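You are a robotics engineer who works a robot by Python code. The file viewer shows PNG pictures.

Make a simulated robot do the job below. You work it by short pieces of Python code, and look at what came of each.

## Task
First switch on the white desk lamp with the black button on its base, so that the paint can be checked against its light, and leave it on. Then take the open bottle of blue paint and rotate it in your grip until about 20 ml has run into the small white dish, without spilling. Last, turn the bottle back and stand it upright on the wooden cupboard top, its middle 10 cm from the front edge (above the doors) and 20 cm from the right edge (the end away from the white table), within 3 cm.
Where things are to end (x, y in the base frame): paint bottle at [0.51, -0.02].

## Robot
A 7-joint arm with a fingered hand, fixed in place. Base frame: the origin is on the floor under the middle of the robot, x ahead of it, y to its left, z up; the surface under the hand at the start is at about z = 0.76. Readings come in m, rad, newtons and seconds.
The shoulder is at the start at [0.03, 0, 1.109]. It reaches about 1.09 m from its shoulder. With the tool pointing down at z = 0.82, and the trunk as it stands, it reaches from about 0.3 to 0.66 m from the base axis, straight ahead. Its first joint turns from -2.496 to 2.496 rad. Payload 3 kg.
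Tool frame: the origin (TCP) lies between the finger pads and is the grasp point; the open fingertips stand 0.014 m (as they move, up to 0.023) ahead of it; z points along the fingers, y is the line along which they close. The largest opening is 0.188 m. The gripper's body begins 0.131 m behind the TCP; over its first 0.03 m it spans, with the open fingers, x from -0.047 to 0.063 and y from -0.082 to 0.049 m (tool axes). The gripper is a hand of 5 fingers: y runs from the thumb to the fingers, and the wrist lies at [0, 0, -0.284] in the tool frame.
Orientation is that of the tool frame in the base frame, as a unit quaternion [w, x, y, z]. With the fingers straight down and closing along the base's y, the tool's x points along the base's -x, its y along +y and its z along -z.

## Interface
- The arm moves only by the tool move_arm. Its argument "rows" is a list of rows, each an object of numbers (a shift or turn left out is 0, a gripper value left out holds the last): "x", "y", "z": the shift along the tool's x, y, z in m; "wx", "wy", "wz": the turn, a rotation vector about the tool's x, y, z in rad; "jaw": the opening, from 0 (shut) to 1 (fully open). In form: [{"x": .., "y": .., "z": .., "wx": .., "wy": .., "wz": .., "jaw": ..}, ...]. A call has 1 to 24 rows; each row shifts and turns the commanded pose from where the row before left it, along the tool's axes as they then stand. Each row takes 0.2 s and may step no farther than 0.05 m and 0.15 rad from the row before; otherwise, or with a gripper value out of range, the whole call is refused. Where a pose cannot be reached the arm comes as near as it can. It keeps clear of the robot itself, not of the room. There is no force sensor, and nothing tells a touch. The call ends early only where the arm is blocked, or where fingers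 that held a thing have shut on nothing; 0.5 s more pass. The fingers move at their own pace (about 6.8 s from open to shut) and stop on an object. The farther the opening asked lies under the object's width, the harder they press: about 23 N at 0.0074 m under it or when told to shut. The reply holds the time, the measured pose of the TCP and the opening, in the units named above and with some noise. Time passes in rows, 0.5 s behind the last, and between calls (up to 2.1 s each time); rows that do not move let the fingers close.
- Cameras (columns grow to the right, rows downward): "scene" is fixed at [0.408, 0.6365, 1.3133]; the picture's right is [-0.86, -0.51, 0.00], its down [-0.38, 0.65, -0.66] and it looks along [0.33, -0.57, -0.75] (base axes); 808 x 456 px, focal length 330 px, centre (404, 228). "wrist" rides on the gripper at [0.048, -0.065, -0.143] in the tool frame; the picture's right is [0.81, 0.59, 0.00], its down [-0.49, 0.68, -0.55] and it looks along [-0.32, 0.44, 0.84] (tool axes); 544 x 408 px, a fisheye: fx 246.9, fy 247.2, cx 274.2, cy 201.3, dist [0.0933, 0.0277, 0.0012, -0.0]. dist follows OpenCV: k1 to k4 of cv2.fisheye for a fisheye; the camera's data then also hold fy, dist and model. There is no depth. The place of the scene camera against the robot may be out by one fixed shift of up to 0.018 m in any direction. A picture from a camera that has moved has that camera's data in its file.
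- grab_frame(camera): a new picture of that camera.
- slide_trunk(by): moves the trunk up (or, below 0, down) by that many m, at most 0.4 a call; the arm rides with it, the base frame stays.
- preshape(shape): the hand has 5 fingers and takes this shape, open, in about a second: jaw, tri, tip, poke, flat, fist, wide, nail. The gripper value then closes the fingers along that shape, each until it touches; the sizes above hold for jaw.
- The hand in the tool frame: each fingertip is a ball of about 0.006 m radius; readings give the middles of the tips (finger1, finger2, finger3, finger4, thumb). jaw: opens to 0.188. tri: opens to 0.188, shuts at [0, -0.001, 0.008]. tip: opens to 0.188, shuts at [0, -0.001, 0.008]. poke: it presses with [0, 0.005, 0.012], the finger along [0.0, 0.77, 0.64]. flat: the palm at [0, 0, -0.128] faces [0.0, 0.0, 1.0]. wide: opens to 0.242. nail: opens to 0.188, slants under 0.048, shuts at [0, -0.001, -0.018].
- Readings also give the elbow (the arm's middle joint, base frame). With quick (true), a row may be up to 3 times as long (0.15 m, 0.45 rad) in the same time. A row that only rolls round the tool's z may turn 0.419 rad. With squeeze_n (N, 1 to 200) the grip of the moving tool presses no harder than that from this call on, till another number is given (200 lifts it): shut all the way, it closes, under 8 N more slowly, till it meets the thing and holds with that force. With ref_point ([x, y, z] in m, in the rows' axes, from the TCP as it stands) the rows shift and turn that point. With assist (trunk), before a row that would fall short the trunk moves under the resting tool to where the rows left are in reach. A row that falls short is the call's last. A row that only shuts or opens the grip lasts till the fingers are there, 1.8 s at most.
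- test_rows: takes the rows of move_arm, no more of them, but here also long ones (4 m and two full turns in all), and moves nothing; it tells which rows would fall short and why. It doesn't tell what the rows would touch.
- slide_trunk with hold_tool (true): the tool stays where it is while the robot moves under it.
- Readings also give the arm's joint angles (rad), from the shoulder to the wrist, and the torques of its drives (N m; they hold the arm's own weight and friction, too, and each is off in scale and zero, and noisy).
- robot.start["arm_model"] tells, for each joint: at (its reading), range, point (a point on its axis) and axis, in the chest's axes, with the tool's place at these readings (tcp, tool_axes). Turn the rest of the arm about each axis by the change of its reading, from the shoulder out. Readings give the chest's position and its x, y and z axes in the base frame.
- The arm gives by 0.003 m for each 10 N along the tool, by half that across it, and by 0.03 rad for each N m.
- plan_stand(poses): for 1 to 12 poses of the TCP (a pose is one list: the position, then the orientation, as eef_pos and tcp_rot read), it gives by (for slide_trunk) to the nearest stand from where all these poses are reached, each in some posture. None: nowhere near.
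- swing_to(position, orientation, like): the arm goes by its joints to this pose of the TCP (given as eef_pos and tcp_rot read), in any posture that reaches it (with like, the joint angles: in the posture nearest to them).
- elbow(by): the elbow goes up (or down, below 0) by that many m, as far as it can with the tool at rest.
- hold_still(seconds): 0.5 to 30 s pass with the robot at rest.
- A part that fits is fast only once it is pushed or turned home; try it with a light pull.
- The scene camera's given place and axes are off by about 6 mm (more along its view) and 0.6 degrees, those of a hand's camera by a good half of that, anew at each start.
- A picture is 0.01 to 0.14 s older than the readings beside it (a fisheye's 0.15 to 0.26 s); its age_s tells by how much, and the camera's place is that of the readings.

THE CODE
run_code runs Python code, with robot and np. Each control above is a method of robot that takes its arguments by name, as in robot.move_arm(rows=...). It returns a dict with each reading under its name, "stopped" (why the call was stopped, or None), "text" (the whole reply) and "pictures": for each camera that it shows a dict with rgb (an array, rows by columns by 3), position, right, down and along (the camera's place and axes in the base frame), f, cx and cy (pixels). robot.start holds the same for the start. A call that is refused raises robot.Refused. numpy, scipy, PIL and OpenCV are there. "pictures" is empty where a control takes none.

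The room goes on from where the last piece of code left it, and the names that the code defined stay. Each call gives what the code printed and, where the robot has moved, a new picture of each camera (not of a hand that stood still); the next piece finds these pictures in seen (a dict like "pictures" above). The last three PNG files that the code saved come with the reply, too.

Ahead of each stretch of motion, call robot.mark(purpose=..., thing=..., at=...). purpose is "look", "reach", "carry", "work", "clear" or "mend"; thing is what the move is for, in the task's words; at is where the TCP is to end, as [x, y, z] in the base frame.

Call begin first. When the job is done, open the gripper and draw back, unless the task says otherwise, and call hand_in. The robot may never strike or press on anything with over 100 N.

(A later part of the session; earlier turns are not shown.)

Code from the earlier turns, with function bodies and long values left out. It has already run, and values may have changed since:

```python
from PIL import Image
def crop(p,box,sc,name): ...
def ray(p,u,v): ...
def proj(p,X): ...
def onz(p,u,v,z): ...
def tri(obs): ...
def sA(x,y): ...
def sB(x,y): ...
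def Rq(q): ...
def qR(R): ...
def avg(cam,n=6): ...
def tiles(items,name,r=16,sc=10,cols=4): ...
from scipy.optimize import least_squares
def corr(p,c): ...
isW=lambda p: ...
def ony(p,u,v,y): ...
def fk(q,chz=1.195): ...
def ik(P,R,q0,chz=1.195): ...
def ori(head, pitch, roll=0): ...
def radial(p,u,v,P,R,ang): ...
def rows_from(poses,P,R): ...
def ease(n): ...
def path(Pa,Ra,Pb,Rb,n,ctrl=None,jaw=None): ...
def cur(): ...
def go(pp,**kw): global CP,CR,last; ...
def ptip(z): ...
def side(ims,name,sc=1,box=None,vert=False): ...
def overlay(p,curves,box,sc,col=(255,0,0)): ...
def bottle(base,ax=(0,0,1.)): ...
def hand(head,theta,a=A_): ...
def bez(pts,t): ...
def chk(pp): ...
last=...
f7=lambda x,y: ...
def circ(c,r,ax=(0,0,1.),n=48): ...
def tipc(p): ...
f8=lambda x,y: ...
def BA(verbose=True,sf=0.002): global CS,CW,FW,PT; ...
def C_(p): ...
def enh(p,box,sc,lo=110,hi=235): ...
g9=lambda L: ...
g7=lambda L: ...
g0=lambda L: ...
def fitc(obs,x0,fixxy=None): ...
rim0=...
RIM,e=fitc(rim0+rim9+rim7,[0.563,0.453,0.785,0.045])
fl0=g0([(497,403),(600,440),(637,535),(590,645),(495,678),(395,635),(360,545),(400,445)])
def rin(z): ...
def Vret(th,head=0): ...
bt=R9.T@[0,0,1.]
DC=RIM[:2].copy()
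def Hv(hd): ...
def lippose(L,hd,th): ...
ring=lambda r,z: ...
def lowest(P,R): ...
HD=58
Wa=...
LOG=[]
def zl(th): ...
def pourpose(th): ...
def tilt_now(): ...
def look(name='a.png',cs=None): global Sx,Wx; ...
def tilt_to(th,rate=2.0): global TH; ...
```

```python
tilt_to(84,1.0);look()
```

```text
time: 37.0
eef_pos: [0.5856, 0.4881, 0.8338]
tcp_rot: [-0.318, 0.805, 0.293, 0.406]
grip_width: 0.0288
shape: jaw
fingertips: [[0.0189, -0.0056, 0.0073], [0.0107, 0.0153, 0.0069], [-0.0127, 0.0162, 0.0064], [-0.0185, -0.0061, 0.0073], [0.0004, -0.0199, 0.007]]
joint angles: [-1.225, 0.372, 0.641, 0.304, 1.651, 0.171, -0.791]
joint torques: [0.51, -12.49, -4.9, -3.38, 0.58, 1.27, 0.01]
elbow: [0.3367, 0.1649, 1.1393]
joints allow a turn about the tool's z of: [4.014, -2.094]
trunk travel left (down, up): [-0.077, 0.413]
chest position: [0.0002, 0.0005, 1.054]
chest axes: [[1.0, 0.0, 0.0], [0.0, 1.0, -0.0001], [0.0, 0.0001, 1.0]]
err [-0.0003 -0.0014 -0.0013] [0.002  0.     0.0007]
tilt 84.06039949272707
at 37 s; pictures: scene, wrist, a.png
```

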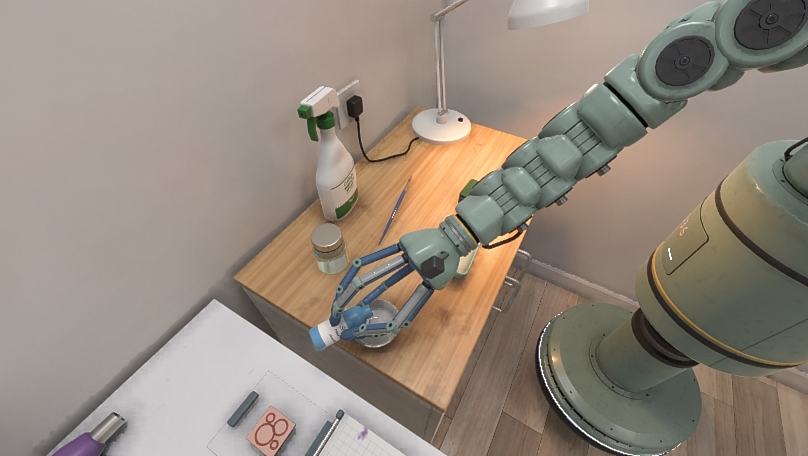

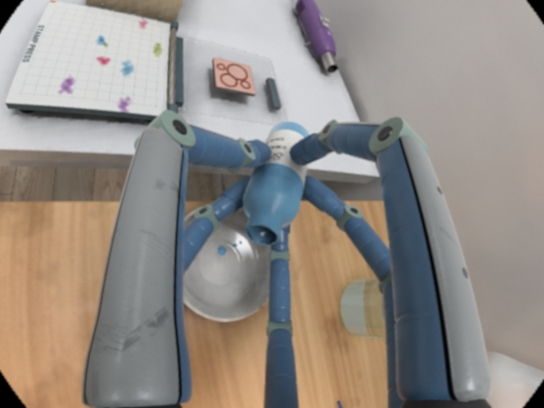

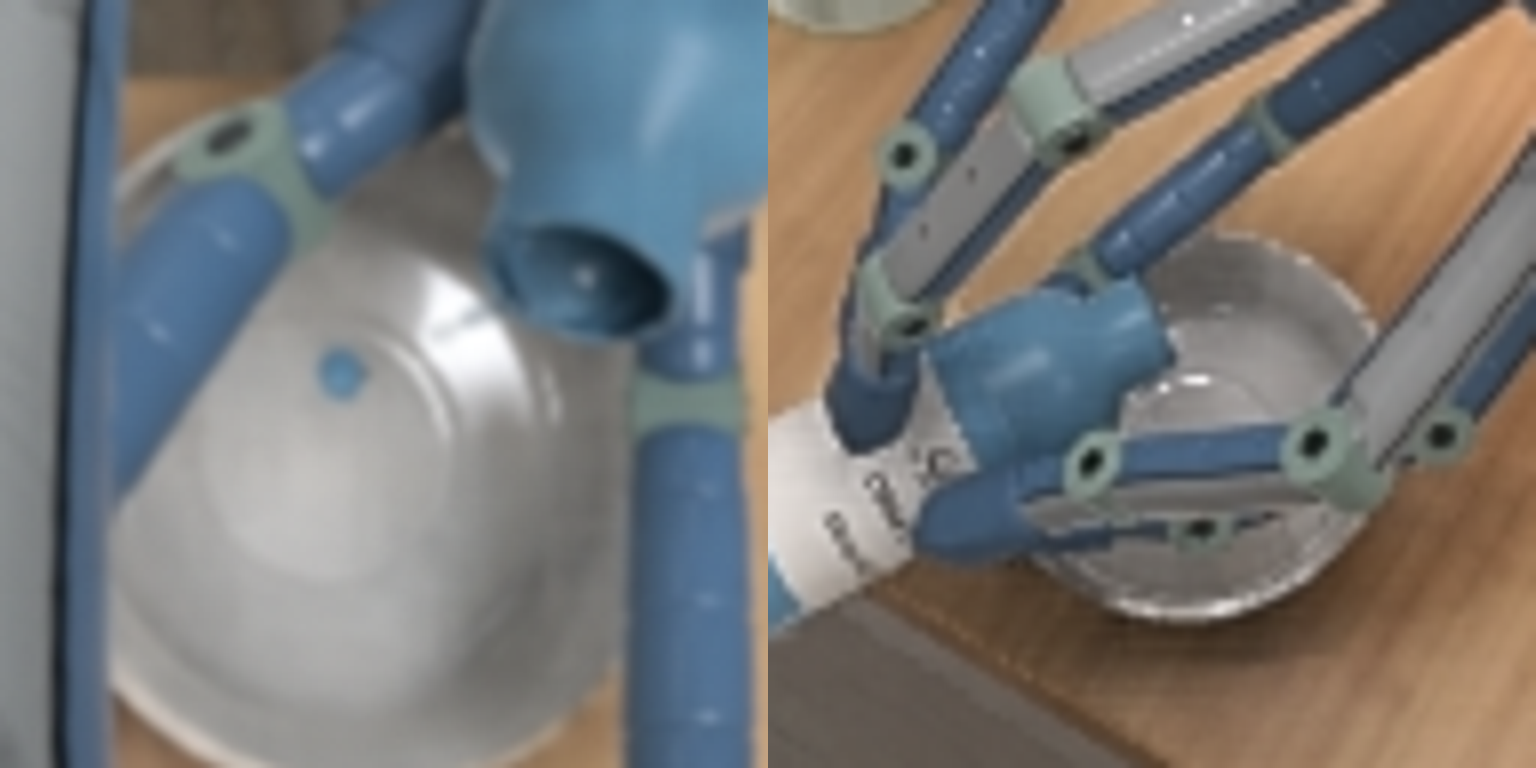

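```python
def pourpose(th): return lippose([*(DC+np.interp(th,[84,89],[0.004,-0.002])*Hv(HD)[:2]),zl(th)],HD,th)
tilt_to(89,1.0);look()
```

```text
time: 38.7
eef_pos: [0.582, 0.4842, 0.836]
tcp_rot: [-0.34, 0.783, 0.285, 0.436]
grip_width: 0.0288
shape: jaw
fingertips: [[0.0189, -0.0056, 0.0073], [0.0107, 0.0153, 0.0069], [-0.0127, 0.0162, 0.0064], [-0.0185, -0.0061, 0.0073], [0.0004, -0.0199, 0.007]]
joint angles: [-1.15, 0.38, 0.628, 0.335, 1.824, 0.22, -1.012]
joint torques: [0.25, -12.22, -4.56, -2.94, 0.36, 1.58, 0.15]
elbow: [0.3449, 0.1519, 1.1224]
joints allow a turn about the tool's z of: [4.189, -1.92]
trunk travel left (down, up): [-0.077, 0.413]
chest position: [0.0002, 0.0004, 1.054]
chest axes: [[1.0, 0.0, 0.0], [0.0, 1.0, 0.0], [0.0, 0.0, 1.0]]
err [-0.0003  0.0004 -0.0019] [ 0.0015 -0.0019 -0.0005]
tilt 89.0957468766356
at 39 s; pictures: scene, wrist, a.png
```

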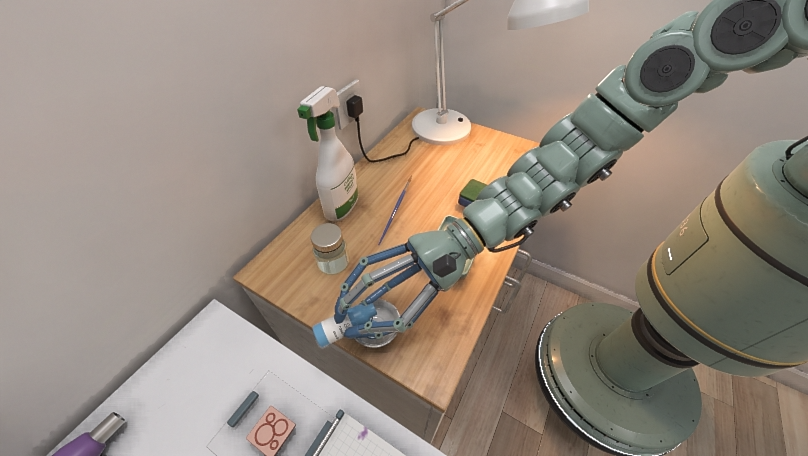

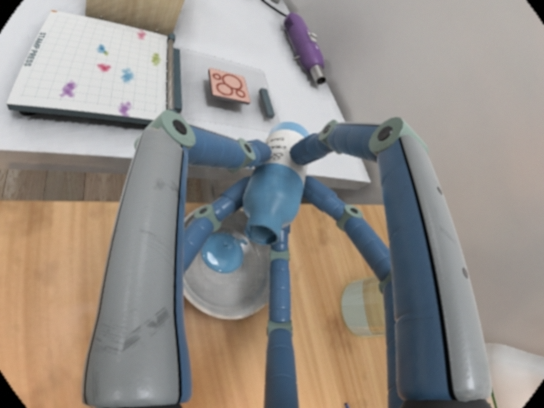

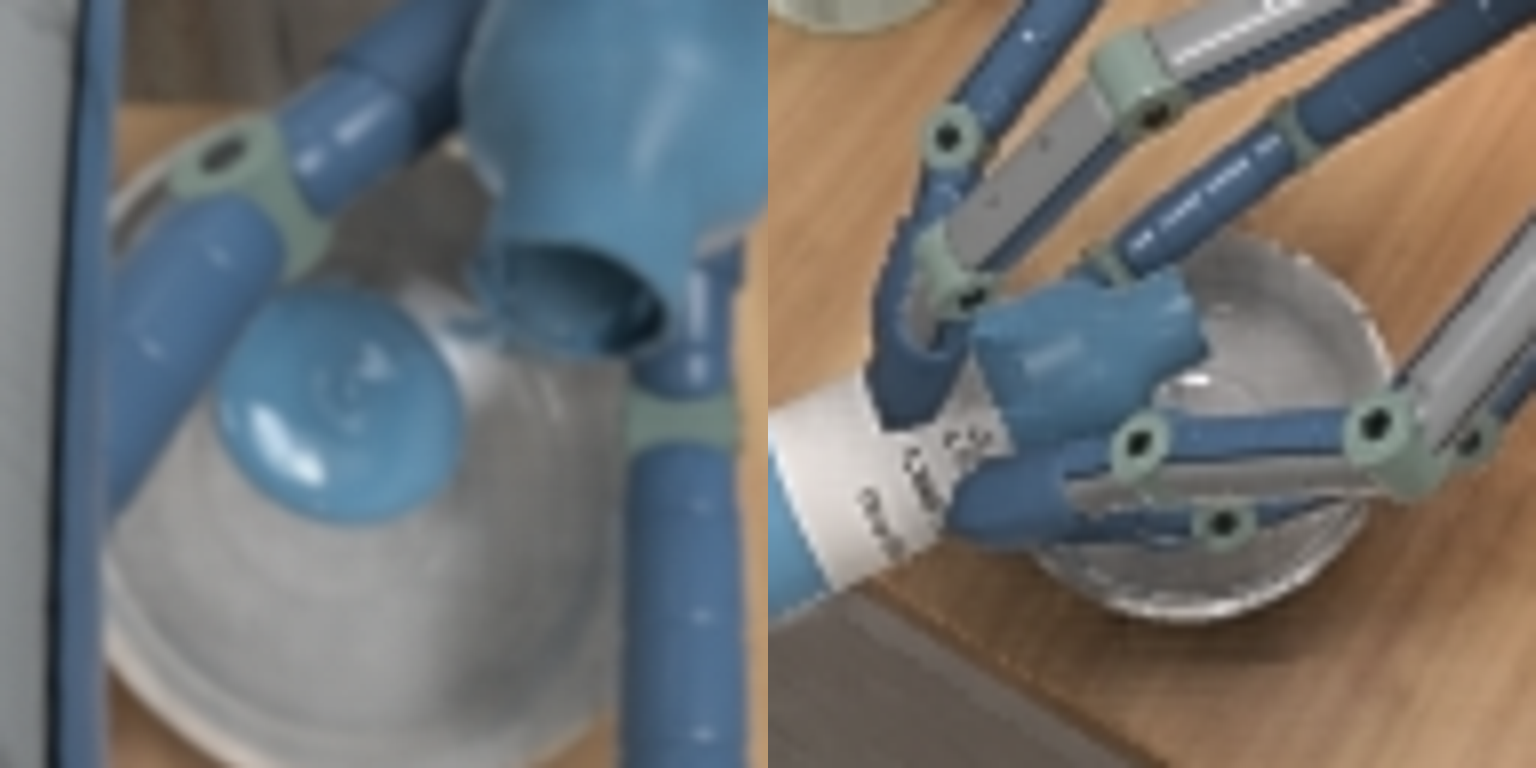

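```python
def wait(t):
    global last
    last=robot.hold_still(seconds=t);look();print(last['time'],tilt_now())
for i in range(3): wait(1.0)
side([l[3] for l in LOG[-4:]],'b.png',4,(175,200,285,325))
```

```text
42.0 89.15474132149947
43.4 89.0957468766356
44.9 89.0957468766356
at 45 s; pictures: scene, wrist, a.png, b.png
```

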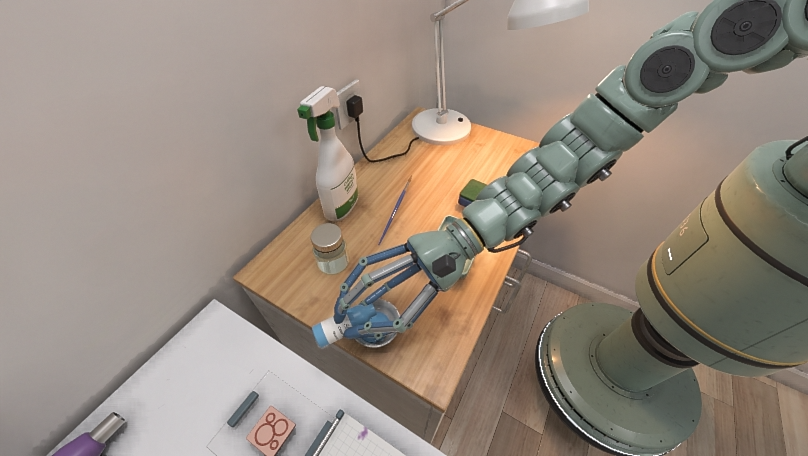

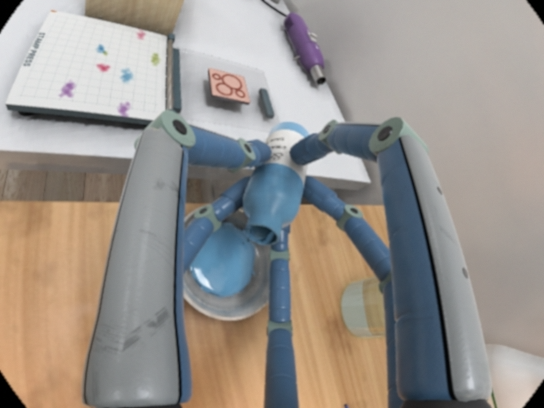

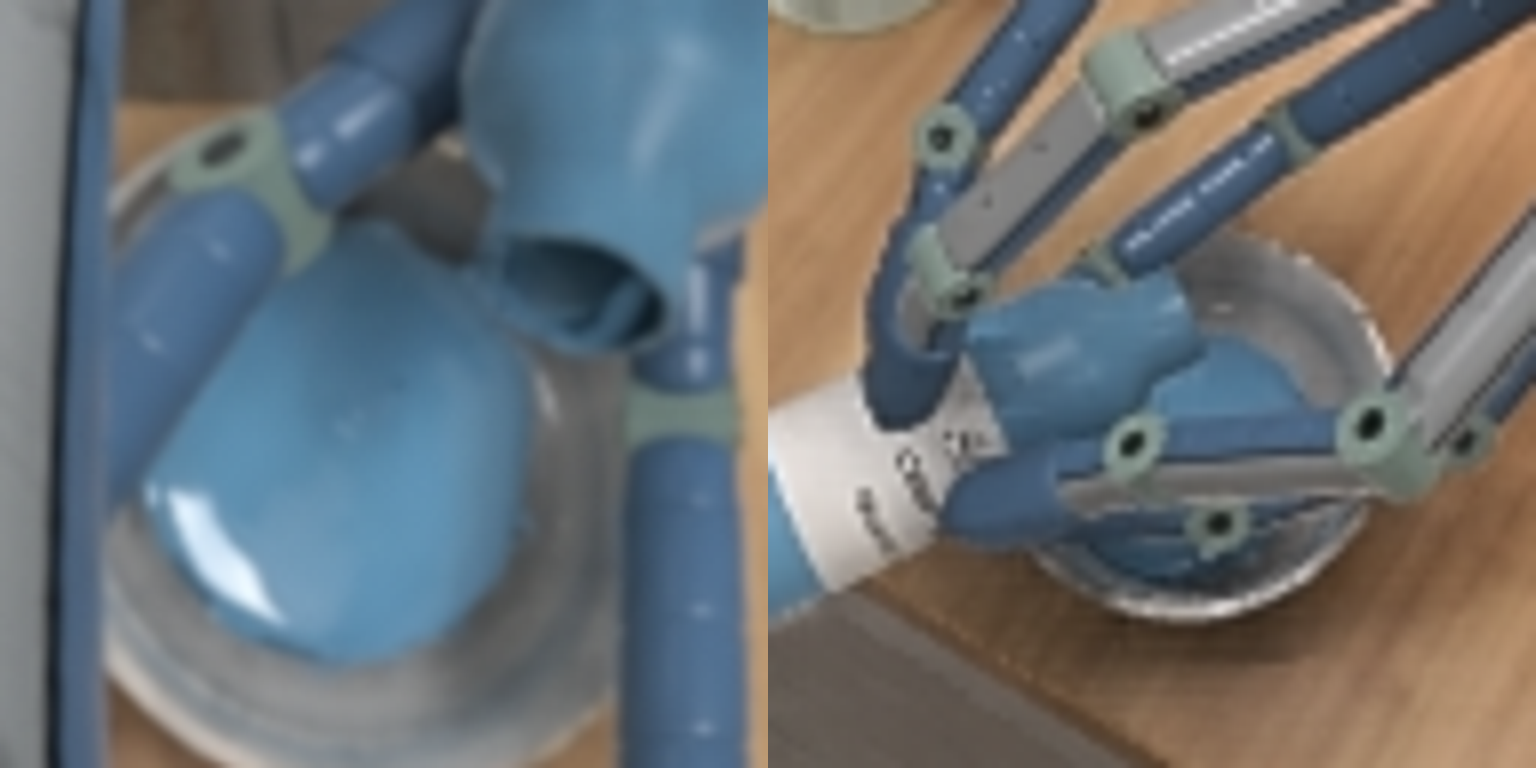

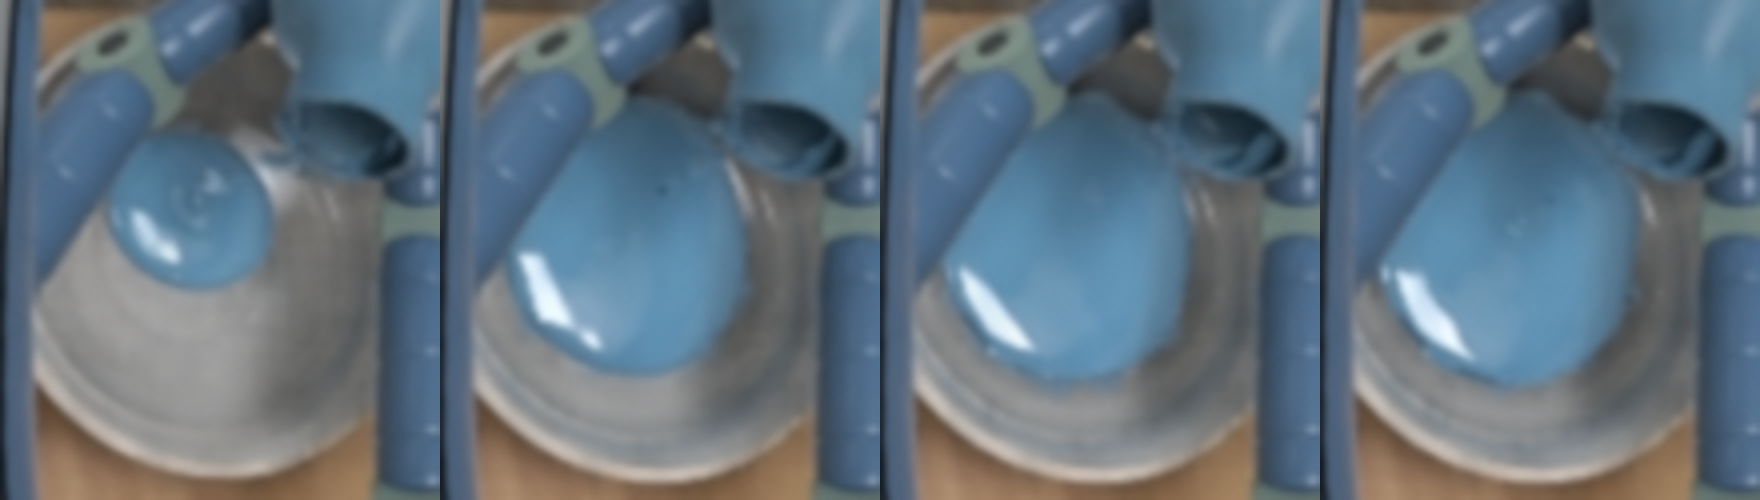

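```python
def rin(z): return np.interp(z,[0,0.067,0.072,0.079,0.090],[0.0152,0.0152,0.0135,0.0076,0.0076])
for hd_ in (0,0.001,0.002,0.003,0.004):
    print(hd_,[(t,float(round(Vret(t,hd_),1))) for t in (77,79,80,82,83,84,89,91,92,93,94,95,96,98)])
look()
tiles([(enh(l[3],0,0,0,170),255,236) for l in LOG[2:]],'b.png',r=26,sc=7)
print([(l[0],round(l[1],1)) for l in LOG])
def pool_edge(p,z=0.773):
    c=C_(p);im=p['rgb'].astype(np.float32);bl=(im[...,2]-im[...,0])/(im[...,2]+im[...,0]+10);out=[]
    from scipy.ndimage import map_coordinates
    rr=np.arange(0.018,0.042,0.0001)
    for a in range(0,360,15):
        X=np.stack([DC[0]+rr*np.cos(np.radians(a)),DC[1]+rr*np.sin(np.radians(a)),np.full_like(rr,z)],1);uv=proj(c,X)
        v=map_coordinates(bl,[uv[:,1],uv[:,0]],order=1);k=np.argmax(v<0.15)
        if k>0: out.append((a,round(float(rr[k]),4),uv[k]))
    return out
print([(a,r) for a,r,_ in pool_edge(Wx)]);print([(a,r) for a,r,_ in pool_edge(Sx)])
```

```text
0 [(77, 35.4), (79, 31.6), (80, 29.7), (82, 25.7), (83, 23.7), (84, 21.7), (89, 12.0), (91, 8.6), (92, 7.0), (93, 5.5), (94, 4.1), (95, 3.0), (96, 2.2), (98, 1.2)]
0.001 [(77, 37.5), (79, 33.9), (80, 32.0), (82, 28.0), (83, 26.0), (84, 24.0), (89, 14.1), (91, 10.5), (92, 8.8), (93, 7.2), (94, 5.7), (95, 4.4), (96, 3.3), (98, 2.0)]
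0.002 [(77, 39.6), (79, 36.2), (80, 34.3), (82, 30.4), (83, 28.4), (84, 26.3), (89, 16.4), (91, 12.6), (92, 10.8), (93, 9.1), (94, 7.6), (95, 6.1), (96, 4.8), (98, 3.0)]
0.003 [(77, 41.7), (79, 38.4), (80, 36.6), (82, 32.7), (83, 30.7), (84, 28.7), (89, 18.7), (91, 14.8), (92, 13.0), (93, 11.2), (94, 9.5), (95, 7.9), (96, 6.5), (98, 4.2)]
0.004 [(77, 43.5), (79, 40.5), (80, 38.8), (82, 35.1), (83, 33.1), (84, 31.1), (89, 21.0), (91, 17.1), (92, 15.2), (93, 13.4), (94, 11.6), (95, 9.9), (96, 8.3), (98, 5.7)]
[(29.4, np.float64(66.0)), (31.0, np.float64(72.9)), (34.4, np.float64(76.8)), (35.7, np.float64(79.9)), (37.0, np.float64(84.1)), (38.7, np.float64(89.1)), (42.0, np.float64(89.2)), (43.4, np.float64(89.1)), (44.9, np.float64(89.1)), (44.9, np.float64(89.1))]
[(0, 0.0301), (15, 0.03), (45, 0.0281), (60, 0.028), (75, 0.0276), (90, 0.0207), (105, 0.0324), (120, 0.0337), (135, 0.0326), (150, 0.0371), (165, 0.0346), (180, 0.035), (195, 0.0278), (210, 0.0295), (225, 0.0256), (240, 0.031), (255, 0.0191), (270, 0.0312), (285, 0.031), (300, 0.0304), (315, 0.0304), (330, 0.0317), (345, 0.0317)]
[(105, 0.0212), (210, 0.0283), (225, 0.0282), (240, 0.0246), (255, 0.0255), (270, 0.0257), (285, 0.0256), (300, 0.0259), (330, 0.0403)]
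at 47 s; pictures: a.png, b.png
```

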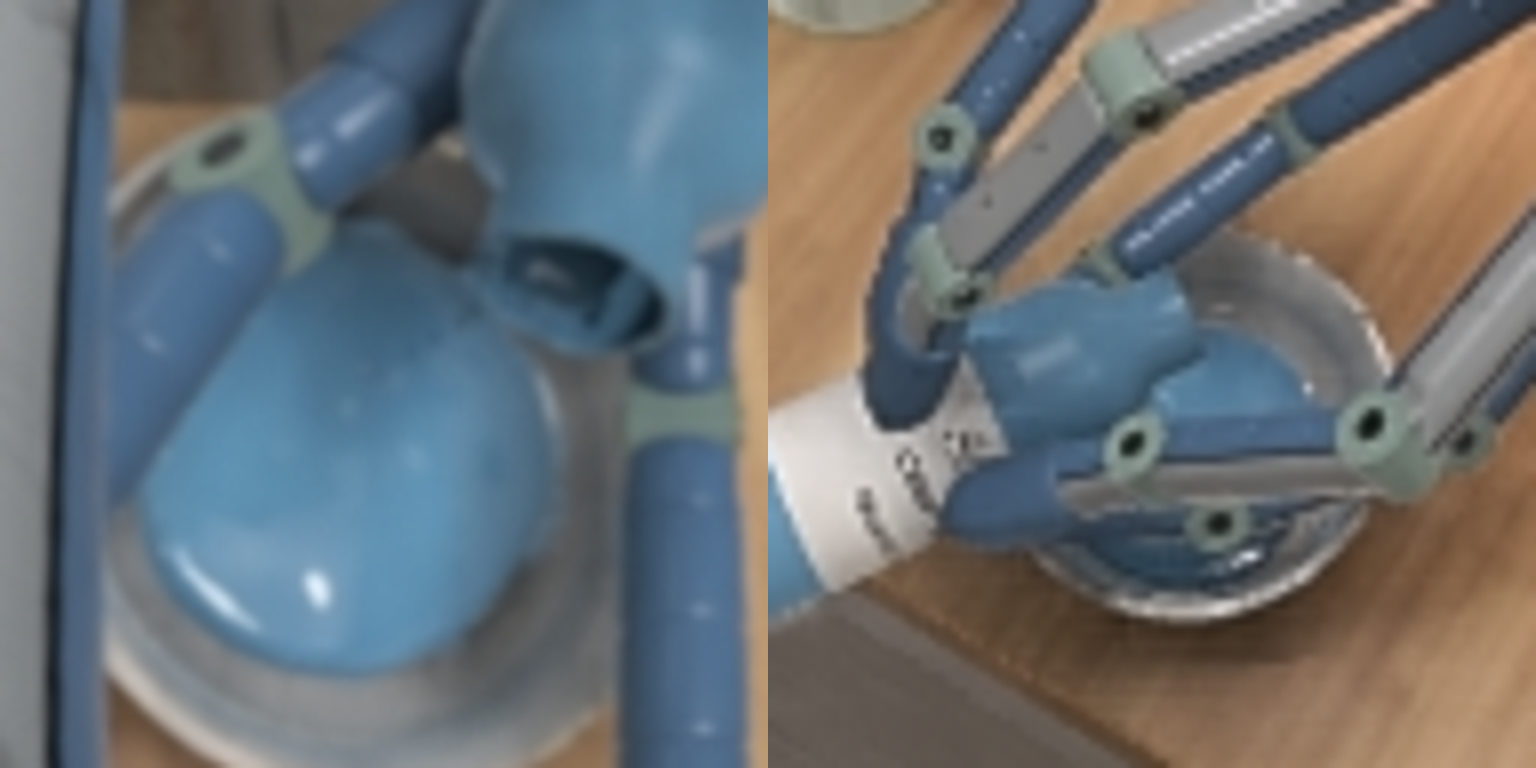

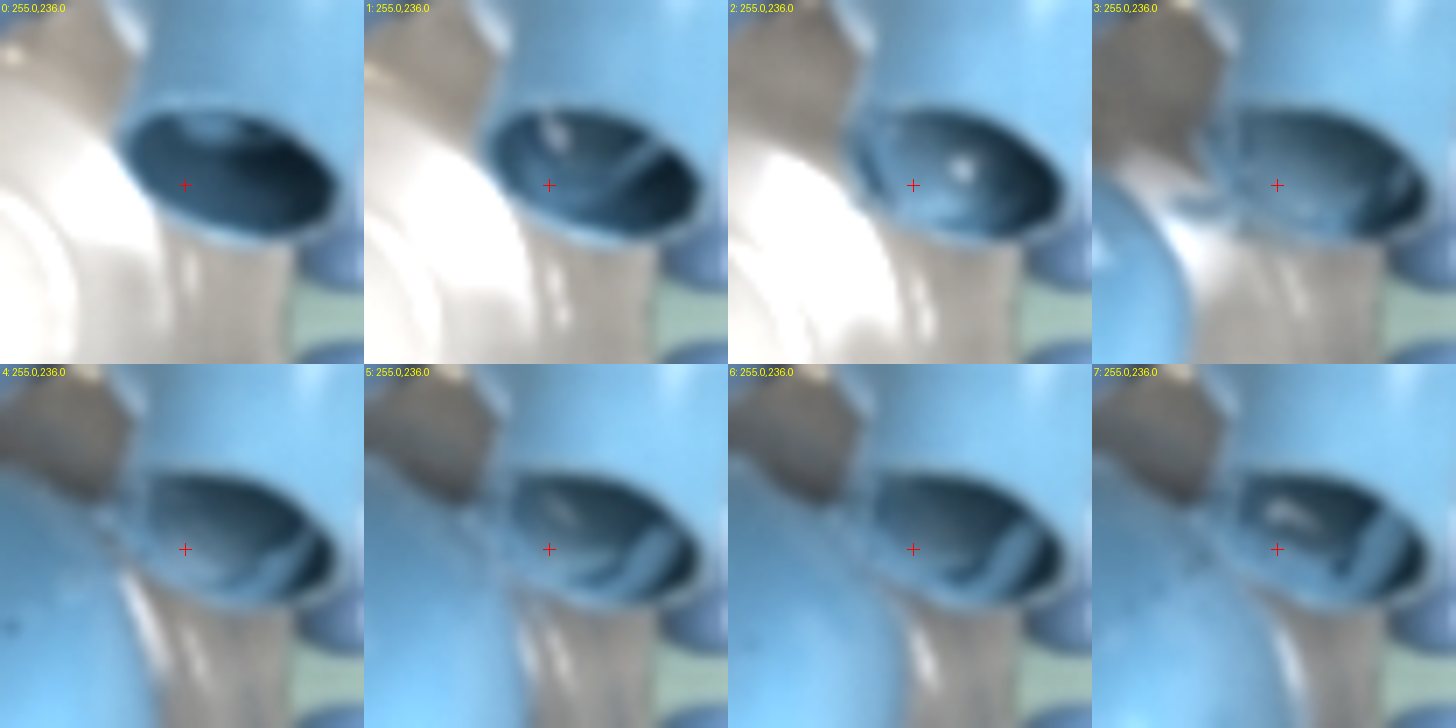

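```python
def mouthfit(p,R):
    c=C_(p);b=R@bt
    pts=[(130,160),(150,122),(200,108),(260,120),(310,150),(335,190),(315,226),(270,237),(210,226),(155,197)]
    RS=[ray(c,229+x/7-.5,210+y/7-.5) for x,y in pts]
    def r(m): return [np.linalg.norm(o+d*((m-o)@b)/(d@b)-m)-0.0076 for o,d in RS]
    o,d=ray(c,261.5,234);s_=least_squares(r,o+0.13*d,x_scale=0.001);return s_.x,b,c,s_.fun
ims=[]
for l in LOG[2:]:
    p=l[3];R=hand(HD,l[1]);m,b,c,fn=mouthfit(p,R)
    dn=np.array([0,0,-1.]);dn-=b*(dn@b);dn/=np.linalg.norm(dn);sd_=np.cross(b,dn);lip=m+0.0076*dn
    cs=[]
    for hd_ in (-0.001,0,0.002,0.004,0.006,0.008):
        X=[]
        for s_ in np.arange(0,0.008,0.0006):
            x=((m-s_*b)[2]-lip[2]-hd_)/(-dn[2])
            if abs(x)<0.0076:
                for sg in (1,-1):
                    Q=m-s_*b+x*dn+sg*np.sqrt(0.0076**2-x*x)*sd_
                    o=c['position'];d=Q-o
                    if np.linalg.norm(o+d*((m-o)@b)/(d@b)-m)<=0.00761: X.append(Q)
        if X: cs.append(np.array(X))
    ims.append(overlay(enh(p,0,0,0,150),cs,(243,220,281,248),12))
print(np.linalg.norm(m-c['position']),fn,m)
Image.fromarray(np.concatenate([np.concatenate((ims+[ims[-1]])[i:i+3],1) for i in (0,3,6)],0)).save('b.png')
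```

```text
0.11767016923778612 [-0.0004 -0.0004  0.0003  0.0004 -0.     -0.0004 -0.0003  0.0002  0.0003  0.0001] [0.5526 0.4461 0.849 ]
at 47 s; pictures: b.png
```

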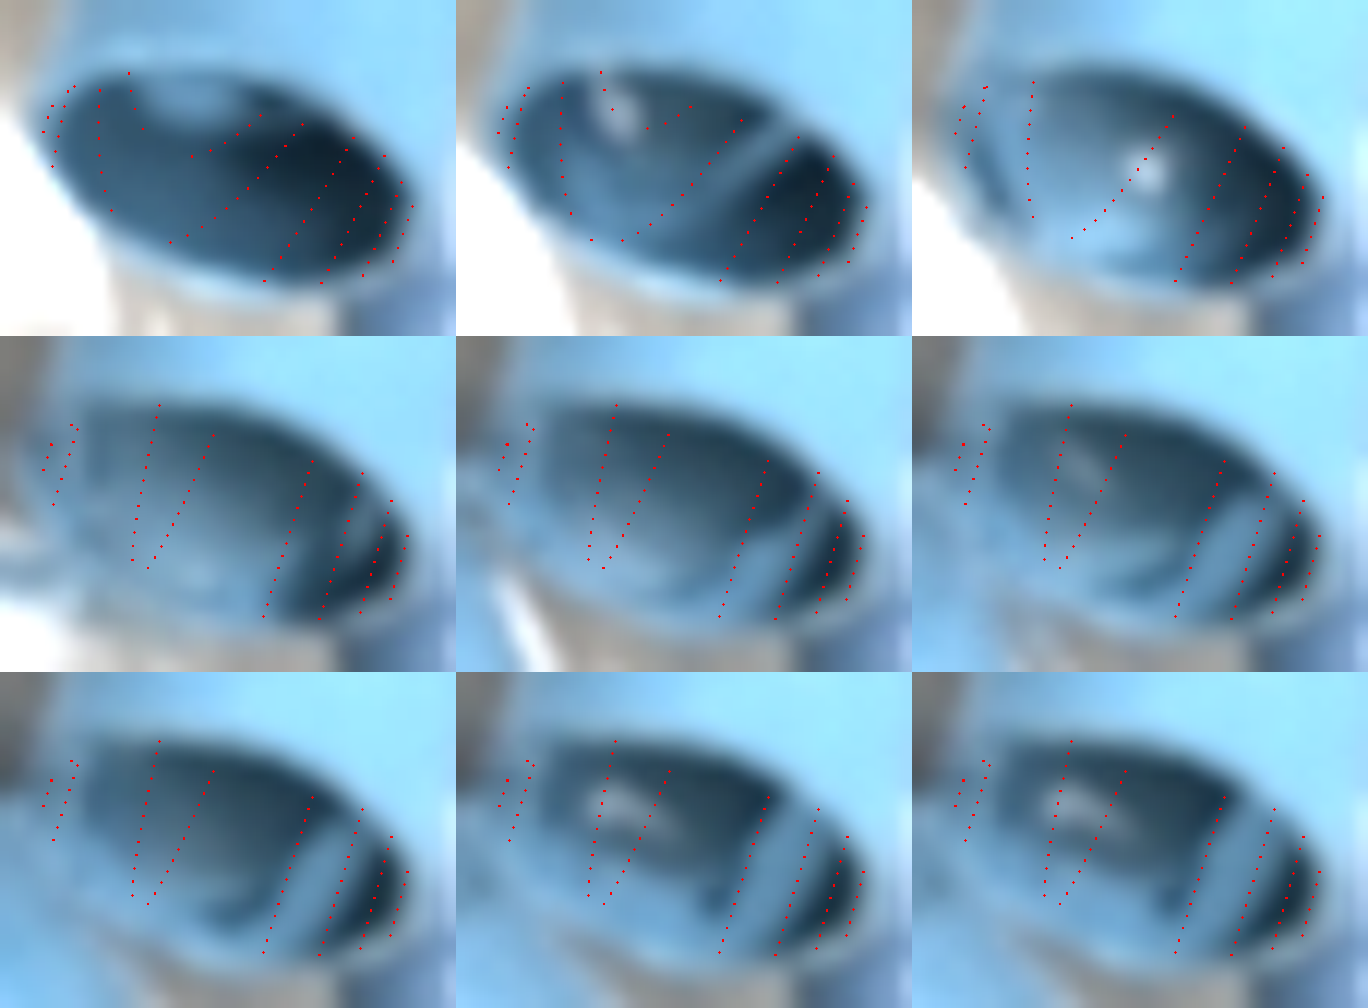

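```python
tilt_to(94,1.0);look()
wait(2.0);wait(1.5)
side([l[3] for l in LOG[-4:]],'b.png',4,(175,200,285,325))
print([(a,r) for a,r,_ in pool_edge(Wx,0.776)]);print([(a,r) for a,r,_ in pool_edge(Sx,0.776)])
```

```text
time: 48.8
eef_pos: [0.5815, 0.4833, 0.8391]
tcp_rot: [-0.362, 0.761, 0.277, 0.461]
grip_width: 0.0288
shape: jaw
fingertips: [[0.0189, -0.0056, 0.0073], [0.0107, 0.0153, 0.0069], [-0.0127, 0.0162, 0.0064], [-0.0185, -0.0061, 0.0073], [0.0004, -0.0199, 0.007]]
joint angles: [-1.018, 0.4, 0.546, 0.37, 1.981, 0.279, -1.147]
joint torques: [-0.14, -13.6, -3.35, -2.53, 0.16, 1.47, 0.07]
elbow: [0.354, 0.1479, 1.1151]
joints allow a turn about the tool's z of: [4.189, -1.92]
trunk travel left (down, up): [-0.077, 0.413]
chest position: [0.0004, 0.0003, 1.0541]
chest axes: [[1.0, 0.0, -0.0002], [0.0, 1.0, 0.0001], [0.0002, -0.0001, 1.0]]
err [-0.0003  0.0003 -0.0021] [-0.0019  0.0039  0.0017]
tilt 93.75652625995554
51.2 93.7181189469651
53.1 93.7181189469651
[(0, 0.0287), (15, 0.0276), (60, 0.0283), (75, 0.0282), (90, 0.0244), (105, 0.0354), (120, 0.0366), (135, 0.0354), (150, 0.0393), (165, 0.0368), (180, 0.0373), (195, 0.0403), (210, 0.038), (225, 0.0382), (240, 0.0351), (255, 0.0378), (270, 0.037), (285, 0.0357), (300, 0.0343), (315, 0.0323), (330, 0.0319), (345, 0.0317)]
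[(30, 0.0358), (90, 0.0332), (105, 0.0202), (210, 0.0303), (225, 0.0344), (240, 0.0309), (255, 0.0315), (270, 0.031), (285, 0.0323), (300, 0.0324), (330, 0.0406)]
at 53 s; pictures: scene, wrist, a.png, b.png
```

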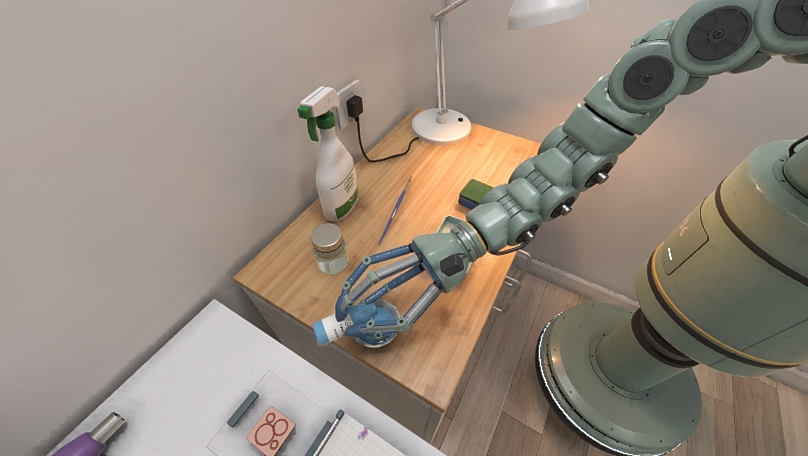

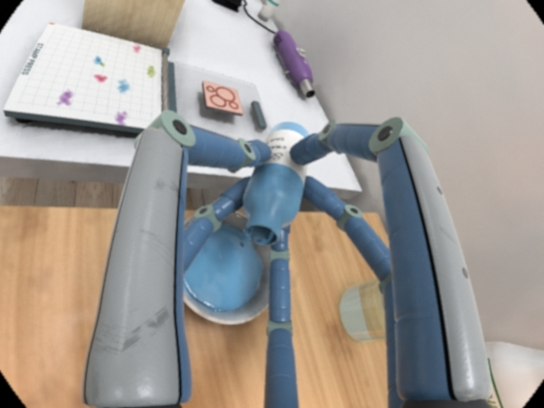

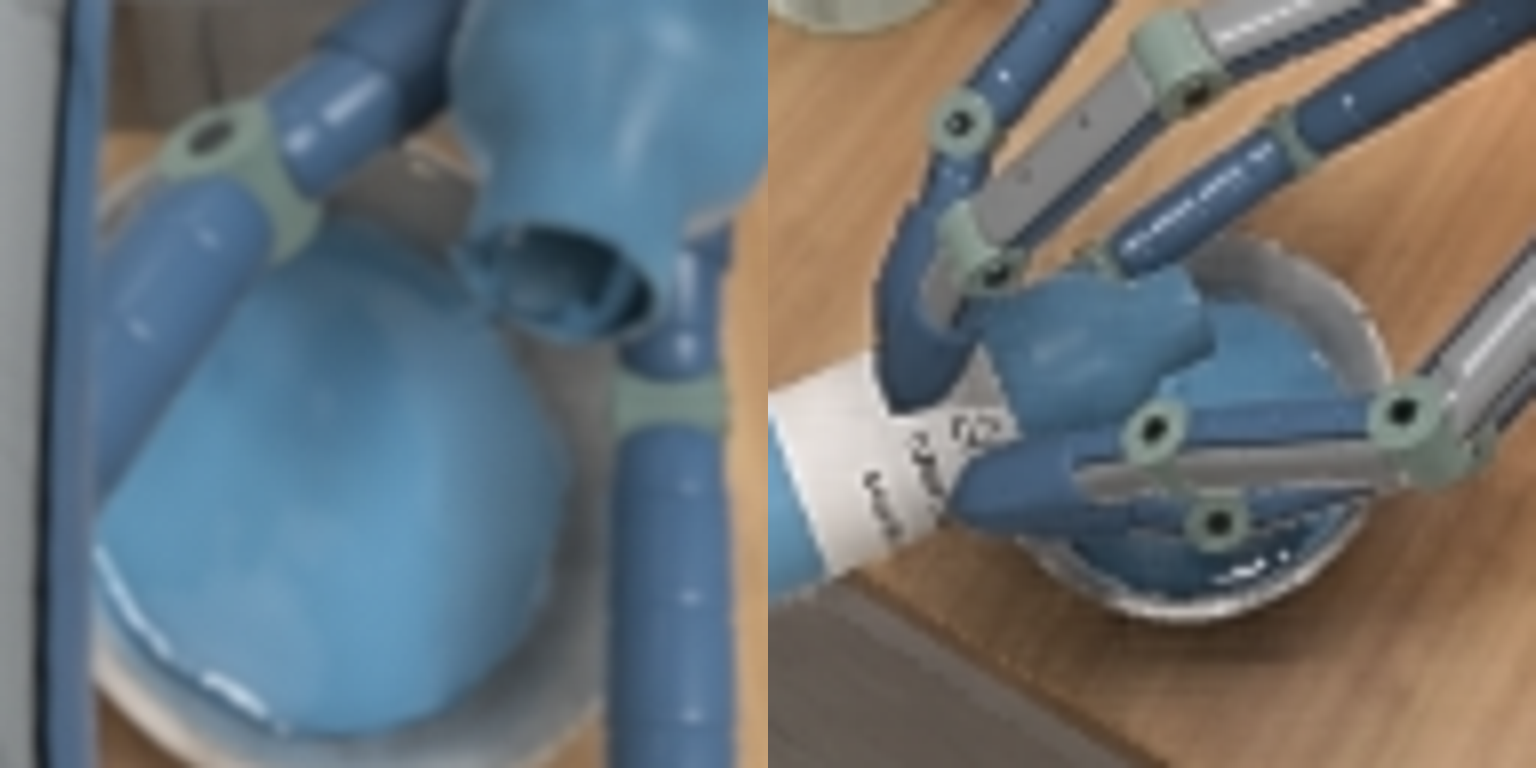

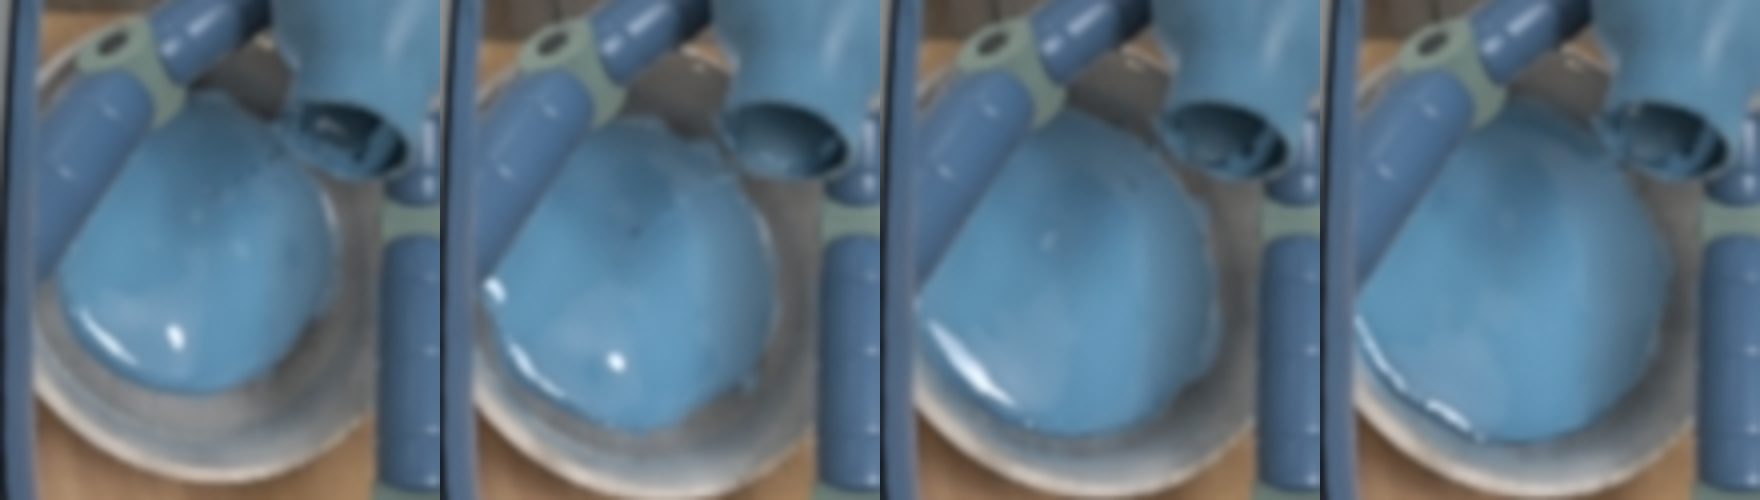

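```python
Wy,Sy=Wx,Sx
def gw(p,L):
    u,v=proj(C_(p),[*DC,0.79]).astype(int);return [(p,u-64+x/6-.5,v-64+y/6-.5) for x,y in L]
gs=lambda p,L:[(p,322+(x-768)/8-.5,270+y/8-.5) for x,y in L]
def fitrim(obs,Rr=0.0422):
    RS=[ray(C_(p),u,v) for p,u,v in obs]
    o=least_squares(lambda x:[np.linalg.norm((o+d*(x[2]-o[2])/d[2])[:2]-x[:2])-Rr for o,d in RS],RIM[:3],x_scale=0.001);return o.x,np.abs(o.fun).max()
# empty dish seen by the wrist camera at 73 deg
p=LOG[1][3]
c,e=fitrim(gw(p,[(325,93),(230,120),(140,185),(125,655),(220,732),(360,762),(500,730),(600,650),(635,595)]));print('rim',c,e)
print(' flat',fitc(gw(p,[(380,302),(440,335),(470,410),(445,495),(350,542),(270,510),(236,430)]),[0,0,0.77,0.017],c[:2]))
c,e=fitrim(gw(Wy,[(155,163),(105,205),(420,133),(465,150),(95,682),(140,730),(195,765),(520,765),(600,700)]));print('rim now',c,e)
pw_=gw(Wy,[(330,215),(400,230),(450,262),(520,370),(560,440),(572,490),(552,590),(500,665),(440,718),(350,737),(250,722),(160,672),(100,600)])
print(' pool',fitc(pw_,[0,0,0.777,0.033],c[:2]))
c,e=fitrim(rim0);print('rim scene',c,e);print(' flat',fitc(fl0,[0,0,0.77,0.017],c[:2]))
ps_=gs(Sy,[(1210,296),(1260,305),(1310,342),(1345,400),(1335,530),(1290,572),(1230,596),(1170,597),(1110,575)])
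print(' pool',fitc(ps_,[0,0,0.777,0.033],c[:2]))
look()
```

```text
rim [0.563  0.449  0.7876] 0.0003396630004135065
 flat (array([0.563 , 0.449 , 0.7754, 0.0162]), 0.00035)
rim now [0.5622 0.449  0.7861] 0.001537248436670538
 pool (array([0.5622, 0.449 , 0.7752, 0.0333]), 0.0009)
rim scene [0.564  0.452  0.7841] 0.0007627594616678862
 flat (array([0.564 , 0.452 , 0.767 , 0.0171]), 0.00051)
 pool (array([0.564 , 0.452 , 0.7704, 0.0332]), 0.00082)
at 56 s; pictures: a.png
```

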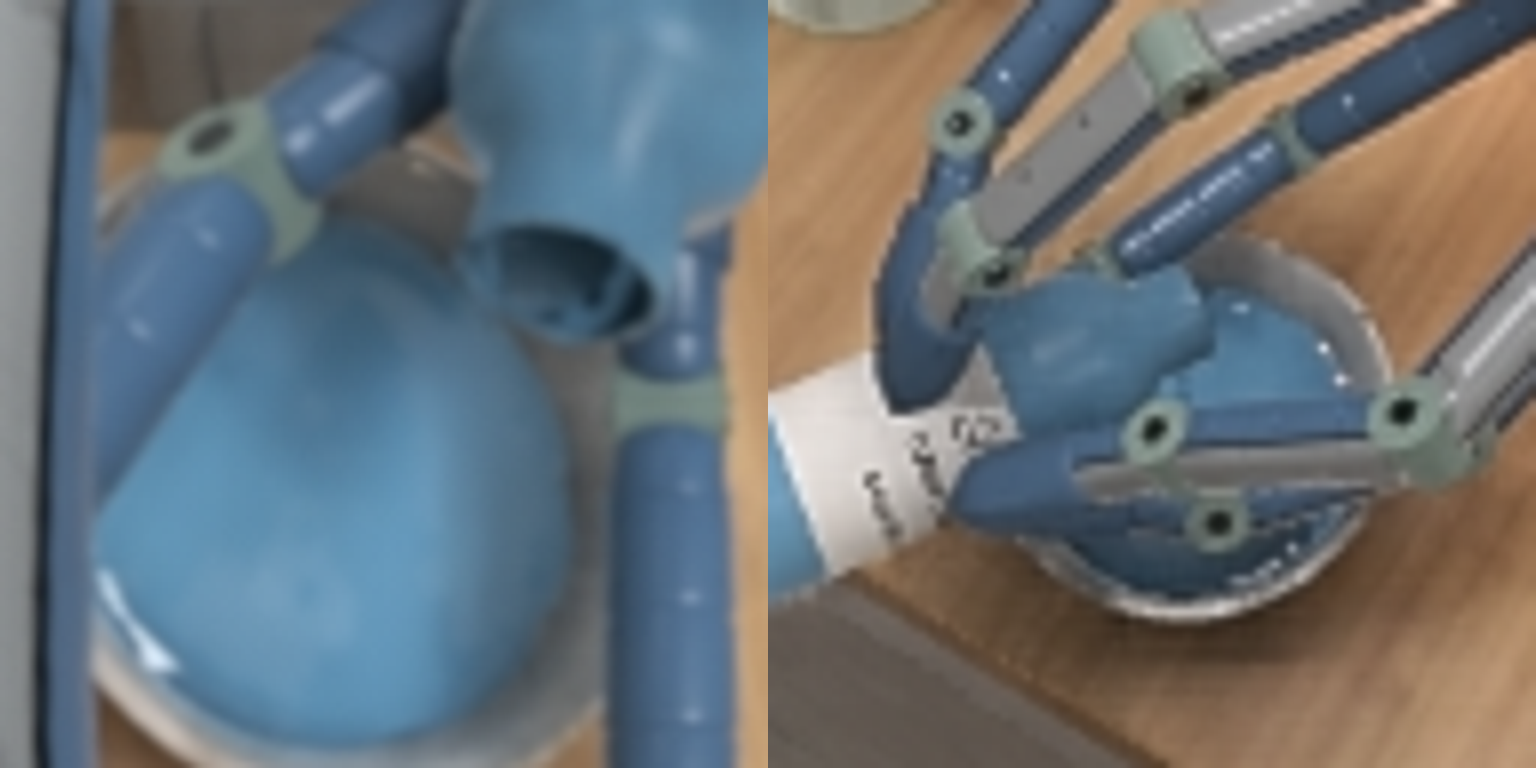

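```python
def pourpose(th): return lippose([*(DC-0.002*Hv(HD)[:2]),zl(th)+np.interp(th,[45,85],[0.004,0])],HD,th)
if chk([pourpose(94+(45-94)*t) for t in ease(15)]):
    tilt_to(45,3.3);look()
    side([Wa,Wx],'b.png',5,(180,110,340,270))
```

```text
n 15 max turn 0.07320400767796804 max step 0.003216961595764595
every row is in reach
fingertips at the last pose, as now bent (base frame): [[0.592, 0.498, 0.858], [0.6, 0.478, 0.852], [0.584, 0.464, 0.844], [0.564, 0.476, 0.844], [0.569, 0.498, 0.852]]
time: 61.1
eef_pos: [0.5801, 0.4804, 0.8553]
tcp_rot: [-0.122, 0.921, 0.337, 0.156]
grip_width: 0.0288
shape: jaw
fingertips: [[0.0189, -0.0056, 0.0073], [0.0107, 0.0153, 0.0069], [-0.0127, 0.0162, 0.0064], [-0.0185, -0.0061, 0.0073], [0.0004, -0.0199, 0.007]]
joint angles: [-0.389, 0.422, -0.183, 0.115, 0.241, 0.34, 1.543]
joint torques: [0.21, -17.94, -0.08, -5.51, 0.43, -0.54, 0.13]
elbow: [0.3696, 0.2432, 1.2129]
joints allow a turn about the tool's z of: [1.571, -4.712]
trunk travel left (down, up): [-0.077, 0.413]
chest position: [0.0002, 0.0004, 1.0541]
chest axes: [[1.0, 0.0, 0.0], [0.0, 1.0, 0.0], [0.0, 0.0, 1.0]]
err [-0.0002 -0.0002 -0.0024] [-0.0027  0.0011  0.0033]
tilt 44.79722297896964
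at 61 s; pictures: scene, wrist, a.png, b.png
```

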